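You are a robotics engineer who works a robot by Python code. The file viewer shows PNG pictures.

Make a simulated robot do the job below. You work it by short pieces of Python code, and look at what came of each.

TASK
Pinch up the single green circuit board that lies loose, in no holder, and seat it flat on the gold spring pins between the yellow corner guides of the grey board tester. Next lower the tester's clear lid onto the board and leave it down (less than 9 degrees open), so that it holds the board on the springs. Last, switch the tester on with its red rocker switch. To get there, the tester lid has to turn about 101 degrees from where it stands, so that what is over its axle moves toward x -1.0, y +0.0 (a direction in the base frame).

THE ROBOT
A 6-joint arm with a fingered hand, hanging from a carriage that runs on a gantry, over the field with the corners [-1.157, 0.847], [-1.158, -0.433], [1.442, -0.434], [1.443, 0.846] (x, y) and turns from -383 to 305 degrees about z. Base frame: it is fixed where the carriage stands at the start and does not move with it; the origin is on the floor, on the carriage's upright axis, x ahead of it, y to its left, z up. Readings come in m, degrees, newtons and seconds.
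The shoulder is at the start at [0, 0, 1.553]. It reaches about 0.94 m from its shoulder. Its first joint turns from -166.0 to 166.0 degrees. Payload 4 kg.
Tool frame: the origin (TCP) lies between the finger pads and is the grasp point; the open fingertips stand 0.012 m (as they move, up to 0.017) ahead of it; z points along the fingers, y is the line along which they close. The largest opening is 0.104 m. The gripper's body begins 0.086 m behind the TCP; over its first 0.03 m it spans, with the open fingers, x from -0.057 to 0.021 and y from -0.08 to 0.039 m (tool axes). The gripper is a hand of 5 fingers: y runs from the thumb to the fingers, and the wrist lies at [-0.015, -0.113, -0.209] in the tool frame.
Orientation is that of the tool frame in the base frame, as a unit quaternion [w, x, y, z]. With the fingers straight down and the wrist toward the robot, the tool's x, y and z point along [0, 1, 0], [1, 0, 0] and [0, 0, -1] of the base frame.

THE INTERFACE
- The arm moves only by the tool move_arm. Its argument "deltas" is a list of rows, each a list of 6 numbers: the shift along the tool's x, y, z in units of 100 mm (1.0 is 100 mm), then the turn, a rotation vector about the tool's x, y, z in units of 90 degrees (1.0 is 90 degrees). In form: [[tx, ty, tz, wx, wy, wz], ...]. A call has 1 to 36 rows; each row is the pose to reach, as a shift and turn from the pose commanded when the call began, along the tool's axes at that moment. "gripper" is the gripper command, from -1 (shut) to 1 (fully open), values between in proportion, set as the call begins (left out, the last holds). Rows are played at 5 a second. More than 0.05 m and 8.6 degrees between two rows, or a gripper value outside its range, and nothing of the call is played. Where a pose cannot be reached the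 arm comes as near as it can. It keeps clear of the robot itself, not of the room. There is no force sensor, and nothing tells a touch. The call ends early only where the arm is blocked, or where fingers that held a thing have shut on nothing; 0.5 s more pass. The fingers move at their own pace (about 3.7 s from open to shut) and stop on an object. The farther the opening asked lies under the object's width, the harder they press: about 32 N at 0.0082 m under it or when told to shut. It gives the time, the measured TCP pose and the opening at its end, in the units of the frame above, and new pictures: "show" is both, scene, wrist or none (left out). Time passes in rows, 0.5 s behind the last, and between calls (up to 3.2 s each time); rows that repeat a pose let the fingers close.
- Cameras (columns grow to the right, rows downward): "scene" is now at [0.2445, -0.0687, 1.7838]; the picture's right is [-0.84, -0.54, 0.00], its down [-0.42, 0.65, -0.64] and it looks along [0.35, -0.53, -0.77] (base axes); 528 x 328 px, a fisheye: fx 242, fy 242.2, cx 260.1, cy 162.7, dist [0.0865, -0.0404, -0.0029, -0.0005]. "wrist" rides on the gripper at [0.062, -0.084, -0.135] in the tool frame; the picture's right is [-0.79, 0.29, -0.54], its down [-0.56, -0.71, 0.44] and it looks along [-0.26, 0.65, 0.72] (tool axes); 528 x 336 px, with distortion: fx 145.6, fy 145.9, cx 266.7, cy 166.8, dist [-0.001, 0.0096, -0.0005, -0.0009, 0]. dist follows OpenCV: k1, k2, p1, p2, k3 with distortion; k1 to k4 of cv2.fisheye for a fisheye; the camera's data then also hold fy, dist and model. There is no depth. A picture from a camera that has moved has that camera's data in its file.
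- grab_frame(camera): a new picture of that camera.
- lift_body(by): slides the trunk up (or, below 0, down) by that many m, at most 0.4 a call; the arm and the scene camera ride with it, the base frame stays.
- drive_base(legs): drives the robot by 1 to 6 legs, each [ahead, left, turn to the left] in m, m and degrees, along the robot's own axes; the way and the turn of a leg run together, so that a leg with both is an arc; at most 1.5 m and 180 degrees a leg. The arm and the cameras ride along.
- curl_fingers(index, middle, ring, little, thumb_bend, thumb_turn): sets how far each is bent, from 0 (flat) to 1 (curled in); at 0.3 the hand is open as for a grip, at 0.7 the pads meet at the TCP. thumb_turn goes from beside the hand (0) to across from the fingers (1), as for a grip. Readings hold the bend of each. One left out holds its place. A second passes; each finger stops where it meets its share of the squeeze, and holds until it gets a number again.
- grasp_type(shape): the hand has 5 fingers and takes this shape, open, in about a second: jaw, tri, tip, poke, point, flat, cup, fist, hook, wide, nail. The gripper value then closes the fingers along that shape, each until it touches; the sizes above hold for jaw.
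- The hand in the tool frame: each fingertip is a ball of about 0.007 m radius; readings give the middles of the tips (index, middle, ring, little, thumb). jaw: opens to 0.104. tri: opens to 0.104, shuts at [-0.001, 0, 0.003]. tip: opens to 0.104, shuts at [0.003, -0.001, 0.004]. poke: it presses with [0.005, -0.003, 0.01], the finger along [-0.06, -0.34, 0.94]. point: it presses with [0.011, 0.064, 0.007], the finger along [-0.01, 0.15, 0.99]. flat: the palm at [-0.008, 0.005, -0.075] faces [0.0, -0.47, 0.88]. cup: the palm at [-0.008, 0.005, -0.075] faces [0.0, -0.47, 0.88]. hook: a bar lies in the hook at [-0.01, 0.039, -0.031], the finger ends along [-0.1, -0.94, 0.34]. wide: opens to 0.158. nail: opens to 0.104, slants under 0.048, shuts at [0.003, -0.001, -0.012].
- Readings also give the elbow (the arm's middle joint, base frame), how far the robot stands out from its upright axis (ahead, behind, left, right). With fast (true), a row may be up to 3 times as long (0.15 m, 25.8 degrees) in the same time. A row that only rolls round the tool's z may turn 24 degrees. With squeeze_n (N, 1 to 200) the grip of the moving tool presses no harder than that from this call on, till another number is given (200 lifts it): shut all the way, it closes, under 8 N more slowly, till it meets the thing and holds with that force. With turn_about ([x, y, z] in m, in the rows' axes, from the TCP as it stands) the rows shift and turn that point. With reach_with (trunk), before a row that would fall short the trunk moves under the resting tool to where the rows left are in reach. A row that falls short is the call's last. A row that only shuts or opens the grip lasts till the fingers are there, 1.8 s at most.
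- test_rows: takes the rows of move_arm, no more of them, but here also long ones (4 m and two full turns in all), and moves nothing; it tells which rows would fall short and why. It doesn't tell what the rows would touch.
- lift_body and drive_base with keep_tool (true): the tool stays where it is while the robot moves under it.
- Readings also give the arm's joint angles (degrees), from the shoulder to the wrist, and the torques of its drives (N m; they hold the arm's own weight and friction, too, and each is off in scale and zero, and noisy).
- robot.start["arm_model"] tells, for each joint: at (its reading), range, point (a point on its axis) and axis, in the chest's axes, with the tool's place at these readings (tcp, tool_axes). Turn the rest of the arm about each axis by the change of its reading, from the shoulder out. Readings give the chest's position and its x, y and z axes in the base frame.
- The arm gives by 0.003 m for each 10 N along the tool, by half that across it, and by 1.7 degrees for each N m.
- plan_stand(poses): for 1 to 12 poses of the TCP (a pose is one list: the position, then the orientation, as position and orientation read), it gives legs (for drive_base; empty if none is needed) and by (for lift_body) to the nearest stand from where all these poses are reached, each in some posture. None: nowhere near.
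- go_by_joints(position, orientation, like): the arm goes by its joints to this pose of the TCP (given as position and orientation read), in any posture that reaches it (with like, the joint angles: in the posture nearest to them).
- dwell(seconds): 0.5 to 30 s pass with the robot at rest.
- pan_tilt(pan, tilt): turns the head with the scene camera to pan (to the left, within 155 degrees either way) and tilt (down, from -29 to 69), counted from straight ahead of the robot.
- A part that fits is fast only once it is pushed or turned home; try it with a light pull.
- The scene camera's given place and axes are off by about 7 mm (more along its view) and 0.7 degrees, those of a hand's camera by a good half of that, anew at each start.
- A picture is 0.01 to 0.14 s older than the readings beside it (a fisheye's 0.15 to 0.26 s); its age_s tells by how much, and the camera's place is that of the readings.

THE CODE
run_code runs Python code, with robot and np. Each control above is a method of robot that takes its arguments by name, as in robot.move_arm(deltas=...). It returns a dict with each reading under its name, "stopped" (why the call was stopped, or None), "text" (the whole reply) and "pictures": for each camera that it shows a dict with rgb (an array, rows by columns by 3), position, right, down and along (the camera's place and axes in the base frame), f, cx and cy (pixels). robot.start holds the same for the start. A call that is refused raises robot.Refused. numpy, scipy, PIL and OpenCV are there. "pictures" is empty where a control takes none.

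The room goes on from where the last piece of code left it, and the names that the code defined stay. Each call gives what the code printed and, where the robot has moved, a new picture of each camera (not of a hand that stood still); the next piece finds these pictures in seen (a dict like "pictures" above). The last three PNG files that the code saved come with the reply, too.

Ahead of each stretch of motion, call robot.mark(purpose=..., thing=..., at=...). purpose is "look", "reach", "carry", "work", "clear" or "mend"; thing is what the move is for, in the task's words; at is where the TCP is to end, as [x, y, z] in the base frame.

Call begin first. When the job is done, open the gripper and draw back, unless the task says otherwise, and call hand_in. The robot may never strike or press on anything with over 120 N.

Request:
begin()

```text
The code runs in /workdir/runs/start0.
t: 0.0
position: [0.3076, -0.2739, 0.981]
orientation: [0.0, 0.707, 0.707, 0.001]
opening: 0.1037
shape: jaw
bend: [0.3, 0.3, 0.3, 0.3, 0.3, 0.98]
fingertips: [[0.0103, 0.0586, 0.0032], [-0.01, 0.0588, 0.004], [-0.0307, 0.059, -0.0003], [-0.0549, 0.0549, -0.0181], [-0.0004, -0.0598, 0.0025]]
joint angles: [69.0, 6.4, 0.0, 93.3, -82.0, -55.5, 16.0]
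joint torques: [-0.05, 10.66, -0.19, 7.33, 0.28, 0.78, 0.14]
elbow: [0.0271, -0.0735, 1.1835]
trunk travel left (down, up): [-0.504, 0.094]
robot x, y, heading: [0.0021, -0.0003, -0.1]
stands out: [0.383, 0.094, 0.094, 0.357]
chest position: [0.0004, -0.001, 1.5532]
chest axes: [[1.0, 0.0, 0.0], [0.0, 1.0, 0.0], [0.0, 0.0, 1.0]]
head pan, tilt: [-57.0, 50.4]
at 0 s; pictures: scene, wrist
```

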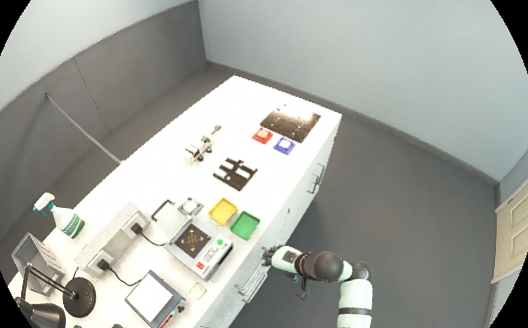

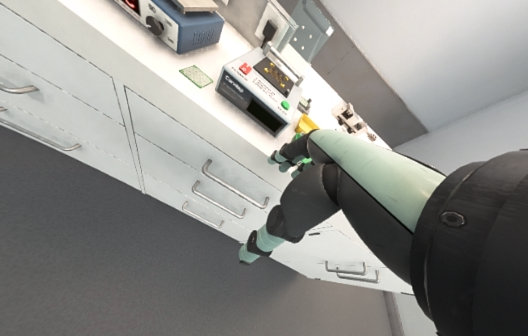

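```python
from PIL import Image
import cv2
s=robot.start
for k,v in s.items():
    if k!='pictures': print(k, v)
for c,p in s['pictures'].items():
    print(c,{k:v for k,v in p.items() if k!='rgb'})
def zoom(p,box,sc,name):
    rgb=p['rgb'] if isinstance(p,dict) else p
    im=Image.fromarray(np.asarray(rgb).astype(np.uint8)).crop(box)
    im=im.resize((int(im.width*sc),int(im.height*sc)),Image.BICUBIC); im.save(name)
zoom(s['pictures']['scene'],(120,170,280,320),6,'a.png')
zoom(s['pictures']['wrist'],(150,0,350,160),5,'b.png')
zoom(s['pictures']['scene'],(0,0,528,328),2.5,'c.png')
```

```text
stopped None
text t: 0.0
position: [0.3076, -0.2739, 0.981]
orientation: [0.0, 0.707, 0.707, 0.001]
opening: 0.1037
shape: jaw
bend: [0.3, 0.3, 0.3, 0.3, 0.3, 0.98]
fingertips: [[0.0103, 0.0586, 0.0032], [-0.01, 0.0588, 0.004], [-0.0307, 0.059, -0.0003], [-0.0549, 0.0549, -0.0181], [-0.0004, -0.0598, 0.0025]]
joint angles: [69.0, 6.4, 0.0, 93.3, -82.0, -55.5, 16.0]
joint torques: [-0.05, 10.66, -0.19, 7.33, 0.28, 0.78, 0.14]
elbow: [0.0271, -0.0735, 1.1835]
trunk travel left (down, up): [-0.504, 0.094]
robot x, y, heading: [0.0021, -0.0003, -0.1]
stands out: [0.383, 0.094, 0.094, 0.357]
chest position: [0.0004, -0.001, 1.5532]
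chest axes: [[1.0, 0.0, 0.0], [0.0, 1.0, 0.0], [0.0, 0.0, 1.0]]
head pan, tilt: [-57.0, 50.4]
t 0.0
position [0.3076, -0.2739, 0.981]
orientation [0.0, 0.707, 0.707, 0.001]
opening 0.1037
shape jaw
bend [0.3, 0.3, 0.3, 0.3, 0.3, 0.98]
fingertips [[0.0103, 0.0586, 0.0032], [-0.01, 0.0588, 0.004], [-0.0307, 0.059, -0.0003], [-0.0549, 0.0549, -0.0181], [-0.0004, -0.0598, 0.0025]]
joint angles [69.0, 6.4, 0.0, 93.3, -82.0, -55.5, 16.0]
joint torques [-0.05, 10.66, -0.19, 7.33, 0.28, 0.78, 0.14]
elbow [0.0271, -0.0735, 1.1835]
trunk travel left (down, up) [-0.504, 0.094]
robot x, y, heading [0.0021, -0.0003, -0.1]
stands out [0.383, 0.094, 0.094, 0.357]
chest position [0.0004, -0.001, 1.5532]
chest axes [[1.0, 0.0, 0.0], [0.0, 1.0, 0.0], [0.0, 0.0, 1.0]]
head pan, tilt [-57.0, 50.4]
arm_model {'at': [68.98, 6.39, 0.0, 93.27, -82.0, -55.46, 16.02], 'range': [[-164.0, 164.0], [-66.0, 124.0], [0.0, 0.0], [2.0, 147.0], [-84.0, 84.0], [-115.0, 115.0], [-172.0, 172.0]], 'point': [[0.0, 0.0, 0.1028], [0.0, 0.0, 0.0], [0.0045, -0.0117, -0.112], [0.0284, -0.0739, -0.3694], [0.1176, -0.306, -0.3651], [0.1937, -0.2883, -0.3632], [0.2358, -0.2883, -0.4192]], 'axis': [[0.0, 0.0, -1.0], [-0.9335, -0.3587, 0.0], [0.0, 0.0, 0.0], [-0.9335, -0.3587, 0.0], [0.0602, -0.1567, -0.9858], [0.2203, -0.9612, 0.1662], [0.6016, -0.0003, -0.7988]], 'slides': [False, False, False, False, False, False, False], 'tcp': [0.3071, -0.2734, -0.5725], 'tool_axes': [[0.0001, 1.0, -0.0002], [1.0, -0.0001, -0.0003], [-0.0003, -0.0002, -1.0]]}
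scene {'position': array([ 0.2445, -0.0687,  1.7838]), 'right': array([-0.8387, -0.5445,  0.    ]), 'down': array([-0.4196,  0.6463, -0.6373]), 'along': array([ 0.347 , -0.5345, -0.7706]), 'f': 242.0, 'cx': 260.1, 'cy': 162.7, 'fy': 242.2, 'dist': array([ 0.0865, -0.0404, -0.0029, -0.0005]), 'model': 'fisheye', 'age_s': 0.178}
wrist {'position': array([ 0.2246, -0.2131,  1.1158]), 'right': array([ 0.2901, -0.7886,  0.5422]), 'down': array([-0.7057, -0.559 , -0.4353]), 'along': array([ 0.6464, -0.2564, -0.7186]), 'f': 145.6, 'cx': 266.7, 'cy': 166.8, 'fy': 145.9, 'dist': array([-0.001 ,  0.0096, -0.0005, -0.0009,  0.    ]), 'model': 'radial', 'age_s': 0.099}
at 0 s; pictures: a.png, b.png, c.png
```

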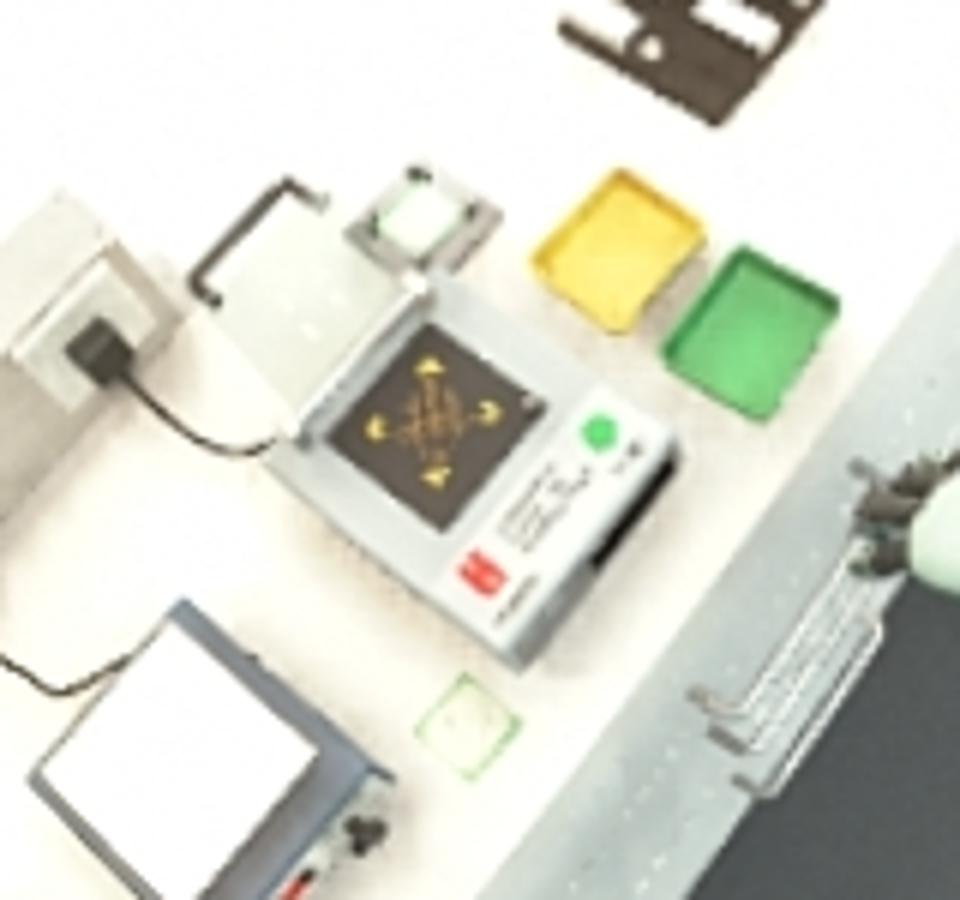

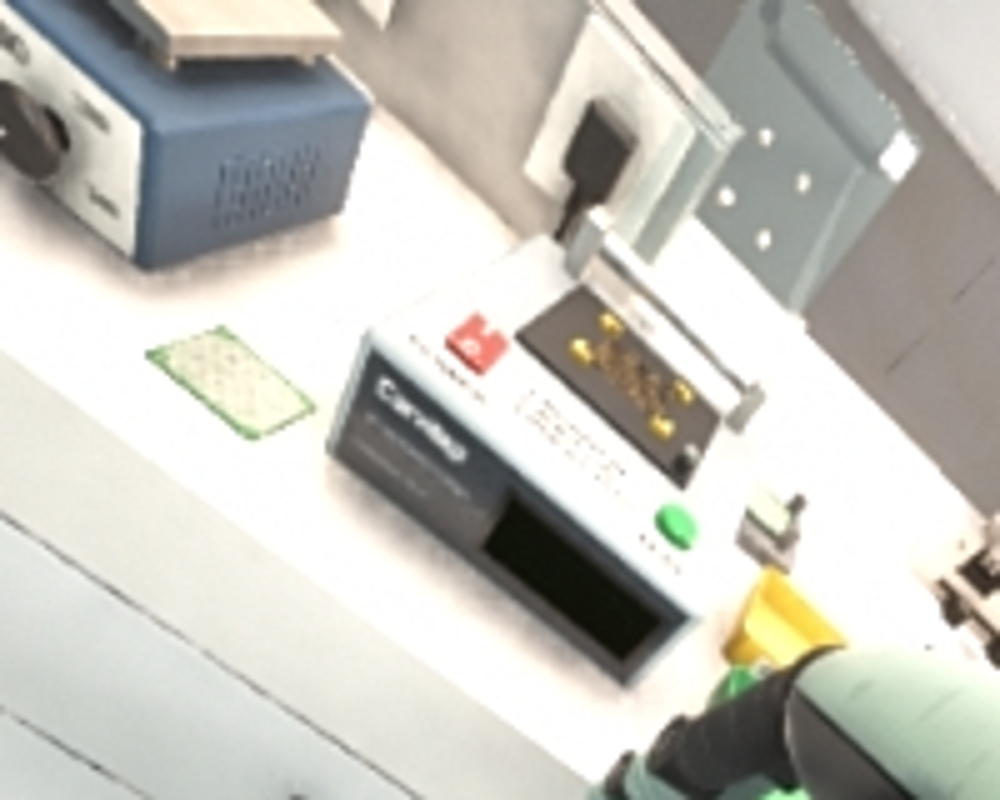

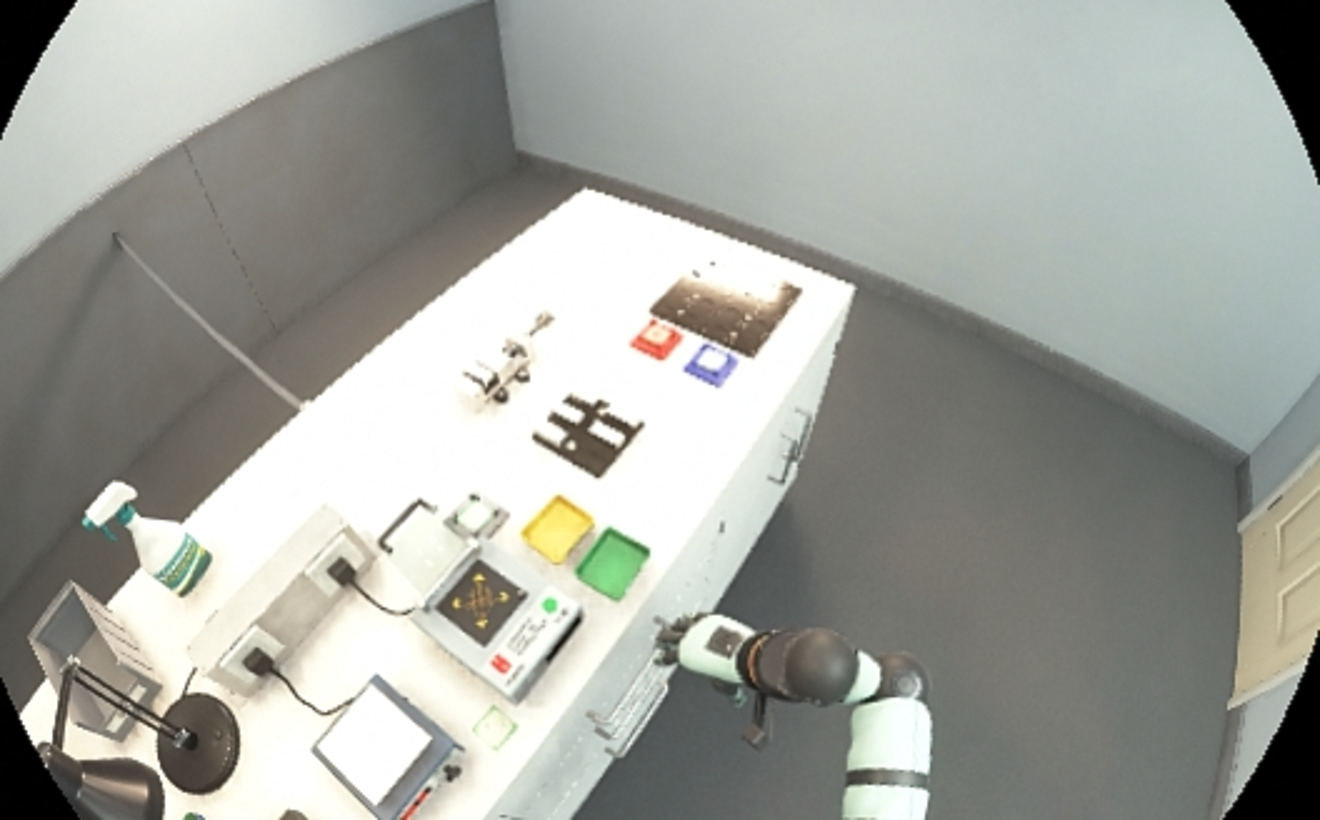

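```python
from scipy.spatial.transform import Rotation as Rot
from scipy.optimize import least_squares
def Kof(p): return np.array([[p['f'],0,p['cx']],[0,p.get('fy',p['f']),p['cy']],[0,0,1.]])
def Rof(p): return np.array([p['right'],p['down'],p['along']],float).T
def ray(p,uv):
    uv=np.array(uv,float).reshape(-1,1,2)
    if p['model']=='fisheye': n=cv2.fisheye.undistortPoints(uv,Kof(p),np.array(p['dist'],float))
    else: n=cv2.undistortPointsIter(uv,Kof(p),np.array(p['dist'],float),None,None,(3,100,1e-9))
    n=n.reshape(-1,2); d=np.c_[n,np.ones(len(n))]@Rof(p).T
    d/=np.linalg.norm(d,axis=1)[:,None]
    return d if len(d)>1 else d[0]
def proj(p,X):
    X=np.array(X,float).reshape(-1,3); c=(X-p['position'])@Rof(p)
    if p['model']=='fisheye': uv,_=cv2.fisheye.projectPoints(c.reshape(-1,1,3),np.zeros(3),np.zeros(3),Kof(p),np.array(p['dist'],float))
    else: uv,_=cv2.projectPoints(c.reshape(-1,1,3),np.zeros(3),np.zeros(3),Kof(p),np.array(p['dist'],float))
    uv=uv.reshape(-1,2); return uv if len(uv)>1 else uv[0]
def onz(p,uv,z):
    d=ray(p,uv); return p['position']+d*((z-p['position'][2])/d[...,2])[...,None] if d.ndim>1 else p['position']+d*(z-p['position'][2])/d[2]
def tri(obs):
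    A=np.zeros((3,3));b=np.zeros(3)
    for p,uv in obs:
        d=ray(p,uv);M=np.eye(3)-np.outer(d,d);A+=M;b+=M@p['position']
    X=np.linalg.solve(A,b)
    return X,[np.round(proj(p,X)-uv,1) for p,uv in obs]
S0=s['pictures']['scene'];W0=s['pictures']['wrist']
def za(x,y,box=(120,170),sc=6): return np.array([box[0]+x/sc-.5,box[1]+y/sc-.5])
def zb(x,y): return za(x,y,(150,0),5)
np.set_printoptions(precision=4,suppress=True,linewidth=150)
prs={'b1':((467,674),(316,408)),'b2':((521,724),(252,439)),'b3':((471,780),(146,354)),'b4':((416,731),(222,326)),
'red':((482,574),(478,343)),'green':((600,432),(677,526)),
'g1':((430,367),(683,390)),'g2':((488,411),(661,427)),'g3':((436,476),(581,350)),'g4':((376,428),(611,323)),
'topFL':((510,655),(368,333)),'topFR':((676,428),(697,620)),'padFL':((441,533),(516,331)),'padFR':((548,403),(684,488)),'padBL':((323,440),(582,285))}
for k,(a,b) in prs.items(): print(k,*tri([(S0,za(*a)),(W0,zb(*b))]))
g=robot.grab_frame(camera='scene'); print(g.keys(), g['text'])
```

```text
b1 [ 0.5292 -0.0968  0.9032] [array([ 0. , -0.1]), array([-0.2, -0.1])]
b2 [ 0.4848 -0.0933  0.9032] [array([ 0. , -0.4]), array([-0.8, -0.2])]
b3 [ 0.4878 -0.0483  0.9023] [array([ 0. , -0.2]), array([-0.4, -0.1])]
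b4 [ 0.5317 -0.0508  0.9038] [array([ 0. , -0.1]), array([-0.1, -0.1])]
red [ 0.5373 -0.1444  0.9695] [array([ 0., -0.]), array([-0., -0.])]
green [ 0.535  -0.2513  0.969 ] [array([-0.2,  0.3]), array([0.5, 0.3])]
g1 [ 0.6452 -0.2225  0.9729] [array([-0.3,  0.4]), array([0.6, 0.4])]
g2 [ 0.5983 -0.2227  0.9701] [array([-0.2,  0.3]), array([0.4, 0.2])]
g3 [ 0.5967 -0.1733  0.9714] [array([-0. ,  0.1]), array([0.2, 0.1])]
g4 [ 0.6467 -0.174   0.9715] [array([-0.1,  0.2]), array([0.3, 0.1])]
topFL [ 0.4967 -0.118   0.9643] [array([ 0. , -0.2]), array([-0.3, -0.1])]
topFR [ 0.5023 -0.2803  0.9598] [array([-0.4,  0.5]), array([0.9, 0.5])]
padFL [ 0.5729 -0.1488  0.968 ] [array([-0. ,  0.1]), array([0.1, 0.1])]
padFR [ 0.5729 -0.2477  0.9671] [array([-0.3,  0.5]), array([0.7, 0.4])]
padBL [ 0.6709 -0.1494  0.9666] [array([-0. ,  0.1]), array([0.1, 0. ])]
dict_keys(['stopped', 'text', 'taken', 'pictures']) taken
at 0 s; pictures: none, as the robot has not moved
```

```python
def avg(cam,n=8):
    ps=[robot.grab_frame(camera=cam)['pictures'][cam] for _ in range(n)]
    p=dict(ps[-1]); p['rgb']=np.mean([q['rgb'].astype(float) for q in ps],0); p['sd']=np.mean(np.std([q['rgb'].astype(float) for q in ps],0))
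    return p
S0a=avg('scene');W0a=avg('wrist'); print(S0a['sd'],W0a['sd'],S0a['position'],W0a['position'])
def zoom(p,box,sc,name,gamma=1.0,pts=None,mode=Image.LANCZOS):
    rgb=p['rgb'] if isinstance(p,dict) else p
    rgb=255*(np.clip(np.asarray(rgb,float),0,255)/255)**gamma
    im=Image.fromarray(rgb.astype(np.uint8)).crop(box)
    im=im.resize((int(im.width*sc),int(im.height*sc)),mode)
    if pts is not None:
        from PIL import ImageDraw
        d=ImageDraw.Draw(im)
        for u,v in np.array(pts).reshape(-1,2):
            x=(u+.5-box[0])*sc;y=(v+.5-box[1])*sc
            d.line((x-5,y,x+5,y),fill=(255,0,255));d.line((x,y-5,x,y+5),fill=(255,0,255))
    im.save(name)
zoom(S0a,(145,190,245,305),9,'a.png',1.8)
zoom(W0a,(170,50,270,110),12,'b.png',1.5)
zoom(W0a,(235,0,345,110),10,'c.png',1.2)
```

```text
0.6504677193058982 7.953541913946027 [ 0.2445 -0.0687  1.7838] [ 0.2246 -0.2131  1.1158]
at 0 s; pictures: a.png, b.png, c.png
```

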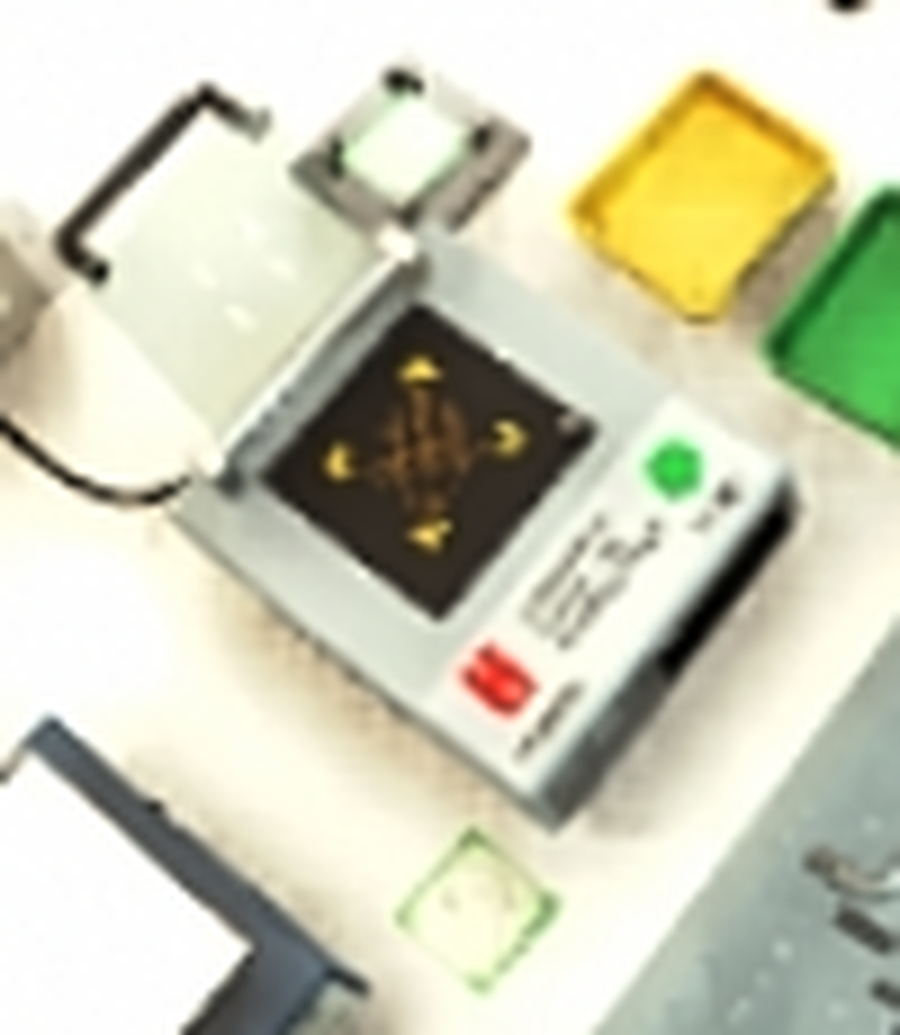

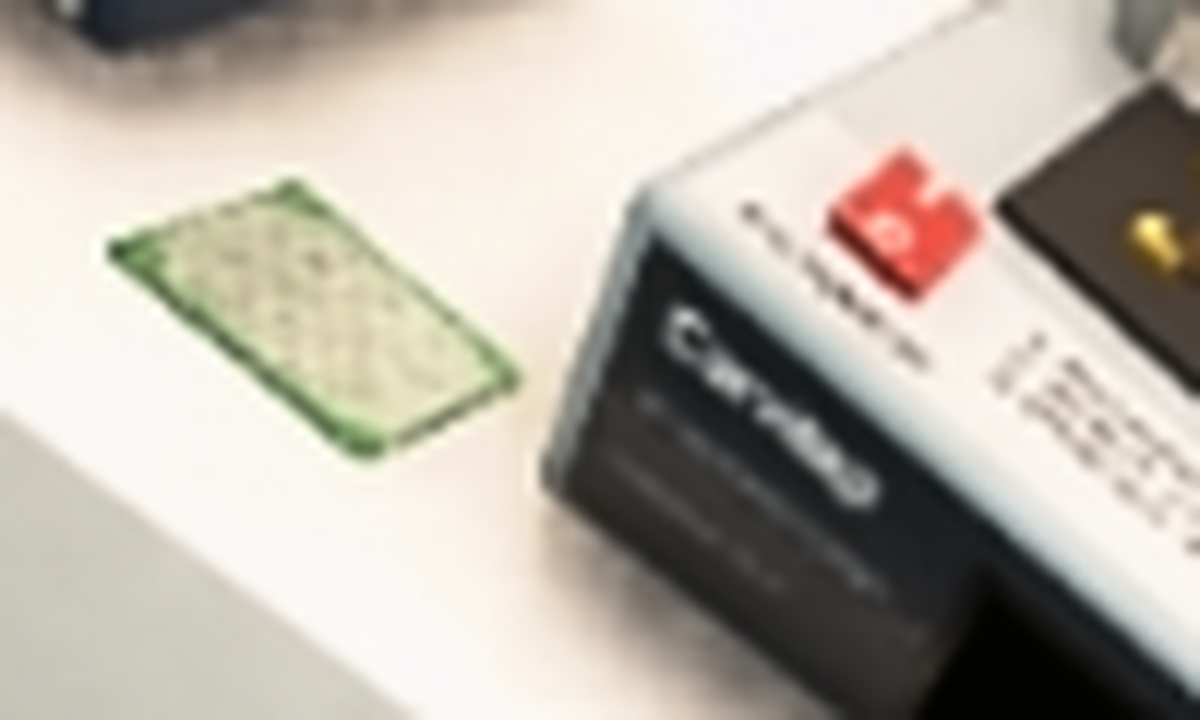

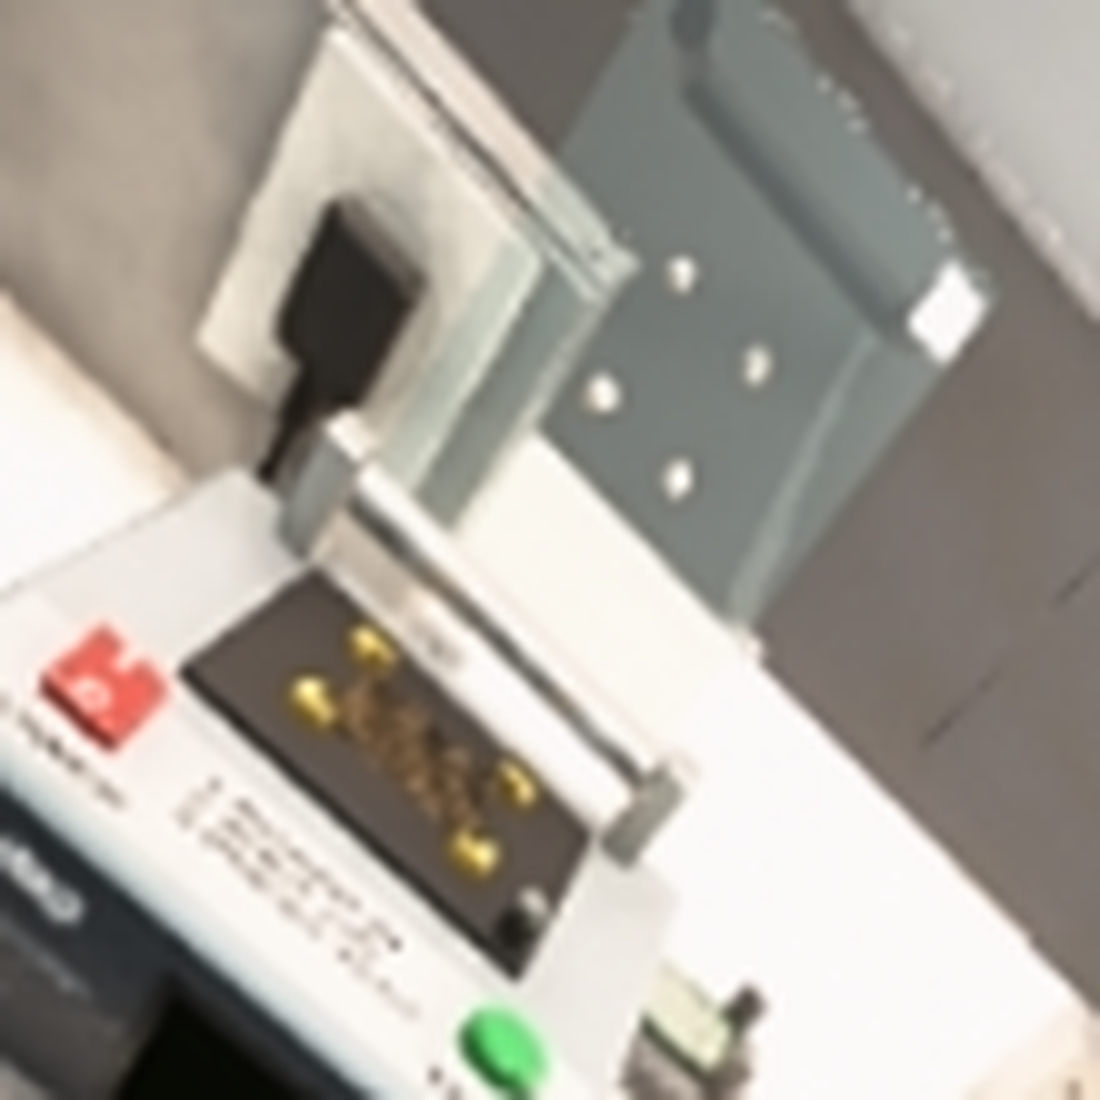

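```python
A=lambda x,y: za(x,y,(145,190),9); C=lambda x,y: za(x,y,(235,0),10); B=lambda x,y: za(x,y,(170,50),12)
prs={'hingeLtop':(A(205,462),C(347,432)),'hingeRtop':(A(396,243),C(676,770)),
'handleL':(A(66,243),C(690,85)),'handleR':(A(205,95),C(893,335)),'postL':(A(100,272),C(695,10)),'postR':(A(255,122),C(948,312)),
'pegLlow':(A(240,318),C(602,393)),'pegLup':(A(207,277),C(682,272)),'pegRup':(A(248,228),C(756,366)),'pegRlow':(A(282,267),C(678,480)),
'sensor':(A(568,420),C(533,903)),'botFL':(A(553,830),B(545,480))}
for k,(a,b) in prs.items(): print(k,*tri([(S0,a),(W0,b)]))
print('hot plate', onz(W0,zb(145,270),0.905), onz(W0,zb(342,210),0.905), tri([(S0,za(183,598)),(W0,zb(372,100))]), tri([(S0,za(367,765)),(W0,zb(145,122))]))
print('tester bottom', onz(W0,B(545,483),0.902), onz(W0,zb(625,688),0.902))
print('table edge', onz(W0,B(0,412),0.902), onz(W0,B(410,715),0.902), onz(S0,za(478,895),0.902), onz(S0,za(955,245),0.902))
robot.mark(purpose='reach',thing='loose green circuit board',at=[0.508,-0.072,0.906])
r=robot.grasp_type(shape='nail'); print(r['text'])
```

```text
hingeLtop [ 0.6817 -0.1391  0.9911] [array([-0.,  0.]), array([0.1, 0. ])]
hingeRtop [ 0.6837 -0.2561  0.9896] [array([-0.3,  0.5]), array([0.7, 0.4])]
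handleL [ 0.743  -0.1616  1.0752] [array([ 0., -0.]), array([-0.1, -0. ])]
handleR [ 0.7436 -0.2371  1.0752] [array([-0.6,  0.8]), array([1.2, 0.7])]
postL [ 0.7152 -0.1587  1.0858] [array([-0.2,  0.3]), array([0.4, 0.3])]
postR [ 0.7104 -0.2401  1.0869] [array([-0.1,  0.2]), array([0.3, 0.2])]
pegLlow [ 0.6888 -0.186   1.0332] [array([-0.1,  0.3]), array([0.4, 0.2])]
pegLup [ 0.697  -0.1865  1.0579] [array([-0.2,  0.3]), array([0.5, 0.3])]
pegRup [ 0.6994 -0.2118  1.0565] [array([-0.2,  0.3]), array([0.4, 0.2])]
pegRlow [ 0.6909 -0.2121  1.0322] [array([-0.2,  0.3]), array([0.4, 0.3])]
sensor [ 0.5789 -0.2401  0.979 ] [array([-0.3,  0.4]), array([0.6, 0.4])]
botFL [ 0.5027 -0.1157  0.9089] [array([ 0. , -0.2]), array([-0.4, -0.1])]
hot plate [ 0.5265 -0.021   0.905 ] [ 0.6846 -0.0206  0.905 ] (array([ 0.6773, -0.023 ,  0.9578]), [array([ 0. , -0.2]), array([-0.3, -0.2])]) (array([ 0.5244, -0.0188,  0.9545]), [array([0. , 0.2]), array([0.5, 0.2])])
tester bottom [ 0.5117 -0.1135  0.902 ] [ 0.5112 -0.2789  0.902 ]
table edge [ 0.4437 -0.0636  0.902 ] [ 0.4435 -0.1297  0.902 ] [0.4428 0.0028 0.902 ] [ 0.4395 -0.5091  0.902 ]
t: 0.9
position: [0.3076, -0.2739, 0.9811]
orientation: [0.0, 0.707, 0.707, 0.001]
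opening: 0.099
shape: nail
bend: [0.32, 0.9, 0.93, 0.92, 0.3, 0.98]
fingertips: [[0.0113, 0.0567, 0.0032], [-0.0097, -0.0039, -0.0423], [-0.0258, -0.0076, -0.0532], [-0.0412, -0.0107, -0.0561], [-0.0004, -0.0598, 0.0025]]
joint angles: [69.0, 6.4, 0.0, 93.3, -82.0, -55.5, 16.0]
joint torques: [-0.46, 10.55, -0.16, 7.27, 0.37, 0.73, 0.07]
elbow: [0.0271, -0.0735, 1.1835]
trunk travel left (down, up): [-0.504, 0.094]
robot x, y, heading: [0.0021, -0.0003, -0.1]
stands out: [0.373, 0.094, 0.094, 0.357]
chest position: [0.0004, -0.001, 1.5532]
chest axes: [[1.0, 0.0, 0.0], [0.0, 1.0, 0.0], [0.0, 0.0, 1.0]]
head pan, tilt: [-57.0, 50.4]
at 1 s; pictures: scene, wrist
```

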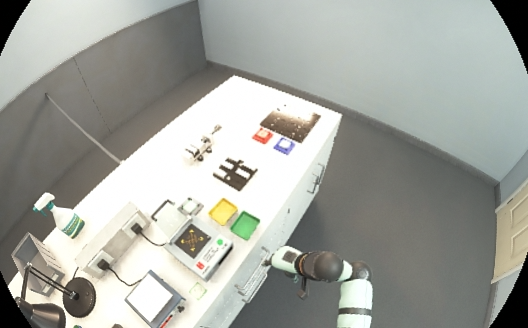

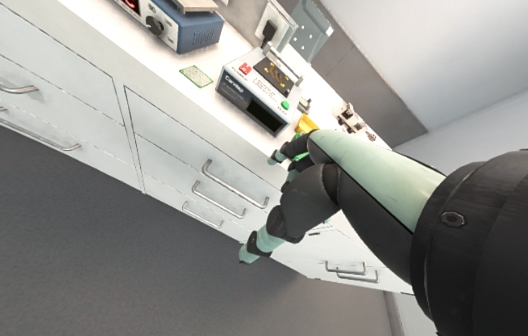

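```python
am=s['arm_model']; q0=np.array(am['at']); rng=np.array(am['range']); JP=np.array(am['point']); JA=np.array(am['axis'])
T0=np.array(am['tcp']); R0=Rot.from_matrix(np.array(am['tool_axes']).T).as_matrix()
idx=[0,1,3,4,5,6]
def rod(a,t):
    a=a/np.linalg.norm(a);K=np.array([[0,-a[2],a[1]],[a[2],0,-a[0]],[-a[1],a[0],0]]);return np.eye(3)+np.sin(t)*K+(1-np.cos(t))*K@K
def fk(q6,full=False):
    R=np.eye(3);t=np.zeros(3);pts=[];ax=[]
    for k,i in enumerate(idx):
        pts.append(R@JP[i]+t);ax.append(R@JA[i])
        Ri=rod(JA[i],np.radians(q6[k]-q0[i])); ti=JP[i]-Ri@JP[i]
        t=R@ti+t;R=R@Ri
    return (R@T0+t,R@R0,np.array(pts),np.array(ax)) if full else (R@T0+t,R@R0)
lo,hi=rng[idx,0],rng[idx,1]
def ik(p,R,q,it=40):
    q=np.array(q,float)
    for _ in range(it):
        t,Rr,pts,ax=fk(q,True)
        e=np.r_[p-t,0.3*Rot.from_matrix(R@Rr.T).as_rotvec()]
        J=np.r_[np.cross(ax,t-pts).T,0.3*ax.T]
        if np.linalg.norm(e)<1e-5:break
        dq=np.degrees(J.T@np.linalg.solve(J@J.T+1e-5*np.eye(6),e)); dq*=min(1,20/np.abs(dq).max())
        q=np.clip(q+dq,lo,hi)
    return q,np.linalg.norm(e),np.linalg.svd(J)[1][-1]
RA=np.array([[0,1,0],[1,0,0],[0,0,-1.]]).T
Rz=lambda d: Rot.from_euler('z',d,degrees=True).as_matrix()
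Ry=lambda d: Rot.from_euler('y',d,degrees=True).as_matrix()
Rx=lambda d: Rot.from_euler('x',d,degrees=True).as_matrix()
# yaw reach map relative to radial direction
import time
rs=np.random.RandomState(0)
for dz in (-0.73,-0.64,-0.55):
  for rad in (0.15,0.3,0.4,0.5,0.6):
    out=[]
    for yaw in range(-180,180,30):
        best=None
        for k in range(6):
            q,e,sv=ik(np.array([rad,0,dz]),Rz(yaw)@RA,[0,10,80,rs.uniform(-80,80),rs.uniform(-100,100),rs.uniform(-170,170)])
            if e<1e-4:
                m=np.minimum(q-lo,hi-q).min()
                if best is None or m>best[0]:best=(m,q)
        out.append('%d:%s'%(yaw,'-' if best is None else ','.join('%d'%v for v in best[1][3:])))
    print(dz,rad,' '.join(out))
zoom(S0a,(250,230,390,328),7,'a.png',0.8)
```

```text
-0.73 0.15 -180:15,-107,171 -150:- -120:- -90:- -60:- -30:51,-87,125 0:27,-23,26 30:-80,-65,-63 60:- 90:- 120:- 150:72,-112,140
-0.73 0.3 -180:-54,-95,-130 -150:69,-84,103 -120:81,-72,73 -90:82,-60,51 -60:68,-50,37 -30:40,-37,23 0:-4,-31,-2 30:-44,-39,-25 60:-67,-49,-37 90:-78,-58,-52 120:-75,-69,-76 150:-64,-80,-104
-0.73 0.4 -180:- -150:- -120:- -90:64,-53,62 -60:58,-45,36 -30:33,-37,18 0:-2,-33,-1 30:-36,-37,-20 60:-56,-44,-39 90:-51,-45,-76 120:- 150:-
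-0.73 0.5 -180:- -150:- -120:- -90:- -60:45,-33,47 -30:28,-32,19 0:-1,-30,-1 30:-30,-31,-21 60:- 90:- 120:- 150:-
-0.73 0.6 -180:- -150:- -120:- -90:- -60:- -30:- 0:- 30:- 60:- 90:- 120:- 150:-
-0.64 0.15 -180:- -150:- -120:- -90:- -60:-30,-20,-34 -30:-36,-31,-29 0:25,-33,15 30:40,-31,38 60:- 90:- 120:- 150:-
-0.64 0.3 -180:- -150:- -120:- -90:- -60:- -30:55,-50,7 0:-6,-46,-1 30:-61,-51,-6 60:- 90:- 120:- 150:-
-0.64 0.4 -180:58,-96,129 -150:-65,-109,-140 -120:- -90:- -60:81,-52,8 -30:46,-51,3 0:-3,-49,0 30:-50,-51,-3 60:-79,-52,-11 90:- 120:-80,-67,-66 150:-
-0.64 0.5 -180:- -150:- -120:- -90:68,-52,52 -60:66,-49,18 -30:39,-49,5 0:-2,-49,0 30:-41,-48,-6 60:-63,-48,-23 90:- 120:- 150:-
-0.64 0.6 -180:- -150:- -120:- -90:- -60:- -30:31,-41,11 0:-1,-42,0 30:-31,-39,-14 60:- 90:- 120:- 150:-
-0.55 0.15 -180:- -150:- -120:- -90:- -60:- -30:-38,-39,-19 0:22,-44,5 30:- 60:- 90:- 120:- 150:-
-0.55 0.3 -180:- -150:- -120:- -90:- -60:- -30:- 0:-12,-61,2 30:- 60:- 90:- 120:- 150:-
-0.55 0.4 -180:- -150:- -120:- -90:- -60:- -30:74,-60,-25 0:-7,-65,2 30:-78,-59,25 60:- 90:- 120:- 150:-
-0.55 0.5 -180:- -150:- -120:- -90:- -60:- -30:60,-60,-17 0:-4,-65,1 30:-62,-59,15 60:- 90:- 120:- 150:-
-0.55 0.6 -180:- -150:- -120:- -90:- -60:68,-50,11 -30:45,-56,-5 0:-2,-59,0 30:-46,-54,2 60:-61,-47,-21 90:- 120:- 150:-
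at 1 s; pictures: a.png
```

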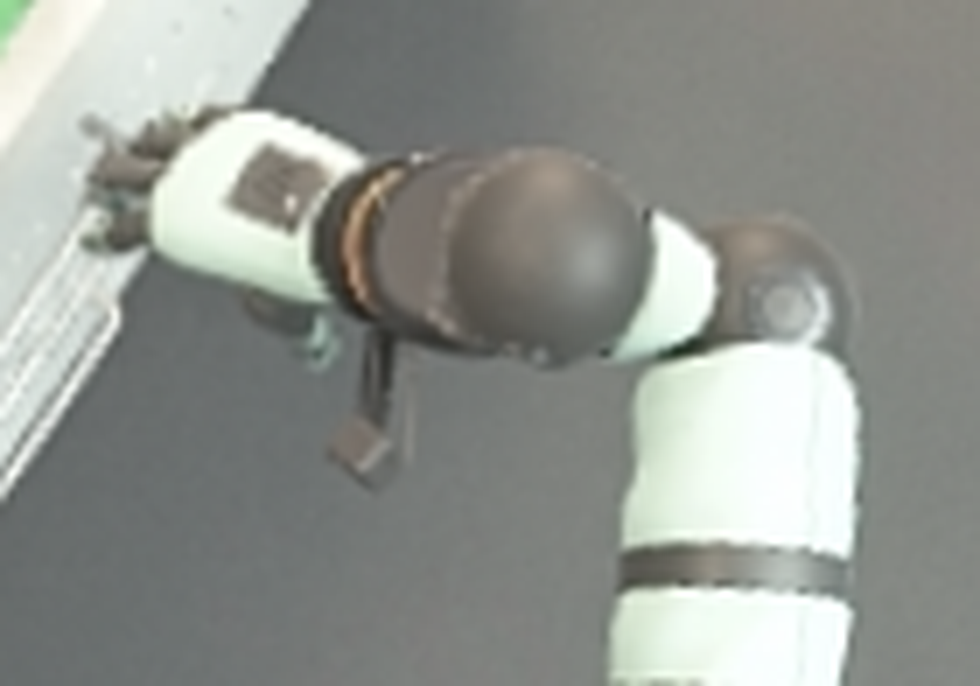

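```python
print('lamp base',onz(S0,(79,297),0.92),'lamp head',[onz(S0,(42,317),z) for z in (1.15,1.25,1.35)],'head edge',[onz(S0,(65,318),z) for z in (1.15,1.25,1.35)])
print('outlet top',[onz(S0,(131,203),z) for z in (1.0,1.05)], tri([(S0,(130.5,202.5)),(W0,C(635,265))]))
poses={'hover':(np.array([0.508,-0.072,1.0]),Rz(168.5)@RA),'pick':(np.array([0.508,-0.072,0.91]),Rz(168.5)@RA),
'up':(np.array([0.53,-0.1,1.02]),Rz(150)@RA),
'ov':(np.array([0.62,-0.198,1.02]),Rz(82.5)@RA),'place':(np.array([0.62,-0.198,0.98]),Rz(82.5)@RA),
'l0':(np.array([0.78,-0.198,1.11]),Ry(48)@RA),'l1':(np.array([0.743,-0.198,1.075]),Ry(48)@RA),'l2':(np.array([0.66,-0.198,1.09]),Ry(25)@RA),'l3':(np.array([0.584,-0.198,1.028]),Ry(0)@RA),
'sw':(np.array([0.545,-0.148,0.98]),Ry(-10)@RA)}
def best_ik(p,R,ch):
    az=np.degrees(np.arctan2(*(p+R@np.array([-0.015,-0.113,-0.209])-ch)[1::-1]))
    yaw=np.degrees(np.arctan2(R[1,1],R[0,1])); rel=(yaw-az+180)%360-180
    best=(-99,None,0)
    for q5 in (0.3,0.8):
        q,e,sv=ik(p-ch,R,[-az,15,60,np.clip(-q5*rel,-75,75),-55,-0.4*rel])
        if e<1e-4:
            m=np.minimum(q-lo,hi-q)[1:].min()
            if m>best[0]:best=(m,q,sv)
    return best
for cy in (-0.41,-0.3):
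  for cx in (0.2,0.3,0.35,0.4,0.45,0.5,0.55,0.6,0.7):
    ch=np.array([cx,cy,1.645])
    print(cx,cy,' '.join('%s:%d/%.3f'%((k,)+(lambda b:(b[0],b[2]))(best_ik(p,R,ch))) for k,(p,R) in poses.items()))
```

```text
lamp base [0.8526 0.2713 0.92  ] lamp head [array([0.7494, 0.3419, 1.15  ]), array([0.6698, 0.2771, 1.25  ]), array([0.5901, 0.2123, 1.35  ])] head edge [array([0.6816, 0.2647, 1.15  ]), array([0.6126, 0.2121, 1.25  ]), array([0.5437, 0.1595, 1.35  ])]
outlet top [array([ 0.9152, -0.1581,  1.    ]), array([ 0.8724, -0.1524,  1.05  ])] (array([ 0.8983, -0.1576,  1.0246]), [array([ 0.3, -0.5]), array([-0.6, -0.4])])
0.2 -0.41 hover:-99/0.000 pick:-99/0.000 up:-99/0.000 ov:14/0.100 place:23/0.088 l0:-99/0.000 l1:-99/0.000 l2:14/0.035 l3:36/0.078 sw:30/0.114
0.3 -0.41 hover:-99/0.000 pick:-99/0.000 up:-99/0.000 ov:6/0.096 place:17/0.109 l0:-99/0.000 l1:-99/0.000 l2:-99/0.000 l3:17/0.070 sw:11/0.112
0.35 -0.41 hover:-99/0.000 pick:-99/0.000 up:-99/0.000 ov:6/0.086 place:17/0.097 l0:8/0.054 l1:11/0.043 l2:-99/0.000 l3:4/0.070 sw:0/0.110
0.4 -0.41 hover:-99/0.000 pick:19/0.042 up:-99/0.000 ov:7/0.076 place:18/0.086 l0:3/0.074 l1:7/0.060 l2:-99/0.000 l3:-99/0.000 sw:-99/0.000
0.45 -0.41 hover:-99/0.000 pick:15/0.060 up:-99/0.000 ov:11/0.066 place:22/0.073 l0:0/0.086 l1:4/0.070 l2:-99/0.000 l3:-99/0.000 sw:-99/0.000
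0.5 -0.41 hover:-99/0.000 pick:14/0.073 up:-99/0.000 ov:20/0.052 place:30/0.055 l0:-99/0.000 l1:3/0.074 l2:-99/0.000 l3:-99/0.000 sw:-99/0.000
0.55 -0.41 hover:-99/0.000 pick:17/0.084 up:-99/0.000 ov:31/0.032 place:32/0.034 l0:-99/0.000 l1:3/0.075 l2:-99/0.000 l3:-99/0.000 sw:-99/0.000
0.6 -0.41 hover:-99/0.000 pick:21/0.092 up:-99/0.000 ov:26/0.018 place:28/0.021 l0:-99/0.000 l1:3/0.071 l2:-99/0.000 l3:-99/0.000 sw:-99/0.000
0.7 -0.41 hover:13/0.103 pick:32/0.099 up:23/0.077 ov:-99/0.000 place:21/0.043 l0:-99/0.000 l1:6/0.057 l2:-99/0.000 l3:-99/0.000 sw:-99/0.000
0.2 -0.3 hover:4/0.032 pick:-99/0.000 up:-99/0.000 ov:1/0.090 place:12/0.081 l0:-99/0.000 l1:-99/0.000 l2:23/0.002 l3:44/0.065 sw:44/0.084
0.3 -0.3 hover:-99/0.000 pick:14/0.044 up:-99/0.000 ov:-99/0.000 place:-99/0.000 l0:10/0.049 l1:12/0.043 l2:19/0.028 l3:35/0.050 sw:17/0.071
0.35 -0.3 hover:-99/0.000 pick:4/0.060 up:-99/0.000 ov:-99/0.000 place:-99/0.000 l0:4/0.073 l1:7/0.062 l2:-99/0.000 l3:27/0.043 sw:-99/0.000
0.4 -0.3 hover:-99/0.000 pick:-99/0.000 up:-99/0.000 ov:-99/0.000 place:-99/0.000 l0:0/0.088 l1:4/0.074 l2:-99/0.000 l3:-99/0.000 sw:-99/0.000
0.45 -0.3 hover:-99/0.000 pick:-99/0.000 up:-99/0.000 ov:-99/0.000 place:-99/0.000 l0:-99/0.000 l1:2/0.081 l2:-99/0.000 l3:-99/0.000 sw:-99/0.000
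0.5 -0.3 hover:-99/0.000 pick:0/0.089 up:-99/0.000 ov:-99/0.000 place:-99/0.000 l0:-99/0.000 l1:2/0.083 l2:-99/0.000 l3:-99/0.000 sw:-99/0.000
0.55 -0.3 hover:-99/0.000 pick:5/0.098 up:-99/0.000 ov:-99/0.000 place:-99/0.000 l0:-99/0.000 l1:2/0.081 l2:-99/0.000 l3:-99/0.000 sw:-99/0.000
0.6 -0.3 hover:-99/0.000 pick:13/0.104 up:-99/0.000 ov:-99/0.000 place:-99/0.000 l0:-99/0.000 l1:3/0.074 l2:-99/0.000 l3:-99/0.000 sw:-99/0.000
0.7 -0.3 hover:12/0.079 pick:32/0.099 up:29/0.052 ov:-99/0.000 place:-99/0.000 l0:1/0.081 l1:9/0.042 l2:-99/0.000 l3:-99/0.000 sw:-99/0.000
at 1 s; pictures: none, as the robot has not moved
```

```python
from scipy.spatial.transform import Slerp
def interp(ws,n=6):
    out=[]
    for (p0,Ra),(p1,Rb) in zip(ws[:-1],ws[1:]):
        sl=Slerp([0,1],Rot.from_matrix([Ra,Rb]))
        for t in np.linspace(0,1,n+1)[1:]: out.append((np.array(p0)*(1-t)+np.array(p1)*t,sl(t).as_matrix()))
    return [ws[0]]+out
lidpts=np.array([[x,y,z] for y in np.linspace(-0.25,-0.145,8) for x,z in ((0.712,1.10),(0.745,1.08),(0.70,1.05),(0.683,0.995))])
def segd(a,b,P):
    t=np.clip((P-a)@(b-a)/((b-a)@(b-a)),0,1);return np.linalg.norm(P-a-t[:,None]*(b-a),axis=1).min()
def chk(path,ch,q=None,verbose=False):
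    if q is None: q=best_ik(np.array(path[0][0]),path[0][1],ch)[1]
    if q is None: return None
    mm=99;ms=9;md=9;me=0;mj=0
    for p,R in path:
        qn,e,sv=ik(np.array(p)-ch,R,q); mj=max(mj,np.abs(qn-q).max());q=qn
        _,_,pts,_=fk(q,True);pts=pts+ch
        d=min(segd(pts[2],pts[3],lidpts),segd(pts[3],pts[4],lidpts))
        m=np.minimum(q-lo,hi-q)[1:].min()
        mm=min(mm,m);ms=min(ms,sv);md=min(md,d);me=max(me,e)
        if verbose: print(np.round(p,3),q.round(0),round(e,4),round(sv,3),round(d,3))
    return 'margin %.0f sv %.3f lid %.3f err %.4f jump %.0f'%(mm,ms,md,me,mj)
path=interp([([0.508,-0.072,1.0],Rz(168.5)@RA),([0.508,-0.072,0.905],Rz(168.5)@RA),([0.508,-0.072,1.0],Rz(168.5)@RA),([0.62,-0.198,1.015],Rz(82.5)@RA),([0.62,-0.198,0.975],Rz(82.5)@RA)])
for cy in (-0.42,-0.38):
  for cx in (0.65,0.7,0.75,0.8,0.85,0.9):
    print(cx,cy,chk(path,np.array([cx,cy,1.645])))
print(robot.plan_stand(poses=[list(p)+list(np.roll(Rot.from_matrix(R).as_quat(),1)) for p,R in path[::6]])['text'])
```

```text
0.65 -0.42 margin 5 sv 0.026 lid 0.049 err 0.0000 jump 38
0.7 -0.42 margin 14 sv 0.040 lid 0.051 err 0.0000 jump 35
0.75 -0.42 margin 5 sv 0.053 lid 0.054 err 0.0247 jump 31
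0.8 -0.42 margin 0 sv 0.062 lid 0.058 err 0.0533 jump 29
0.85 -0.42 margin 0 sv 0.068 lid 0.063 err 0.0717 jump 27
0.9 -0.42 margin 0 sv 0.040 lid 0.072 err 0.0866 jump 25
0.65 -0.38 margin 3 sv 0.000 lid 0.047 err 0.1987 jump 55
0.7 -0.38 margin 0 sv 0.031 lid 0.050 err 0.2614 jump 42
0.75 -0.38 margin 0 sv 0.046 lid 0.052 err 0.1648 jump 36
0.8 -0.38 margin 0 sv 0.059 lid 0.055 err 0.1391 jump 31
0.85 -0.38 margin 0 sv 0.068 lid 0.059 err 0.1339 jump 28
0.9 -0.38 margin 0 sv 0.074 lid 0.065 err 0.1416 jump 26
legs: None
by: None
at 1 s; pictures: scene, wrist
```

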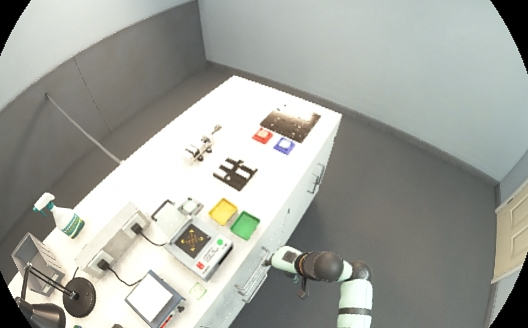

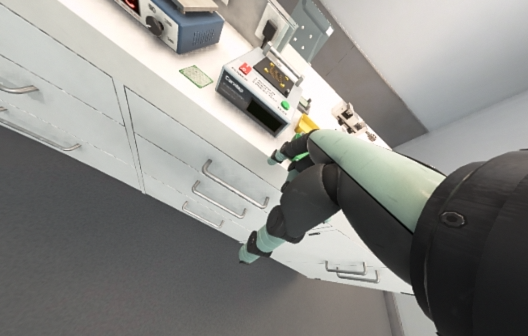

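```python
W1=avg('wrist',12);S1=avg('scene',6)
def pose(r): return np.array(r['position'],float), Rot.from_quat(np.roll(r['orientation'],-1)).as_matrix()
p,R=pose(r); tips=np.array(r['fingertips'])@R.T+p
zoom(W1,(225,115,335,275),7,'a.png',0.6,proj(W1,tips))
zoom(W1,(228,220,288,275),16,'b.png',0.6)
zoom(S1,(252,235,312,300),15,'c.png',0.7,proj(S1,tips))
```

```text
at 1 s; pictures: a.png, b.png, c.png
```

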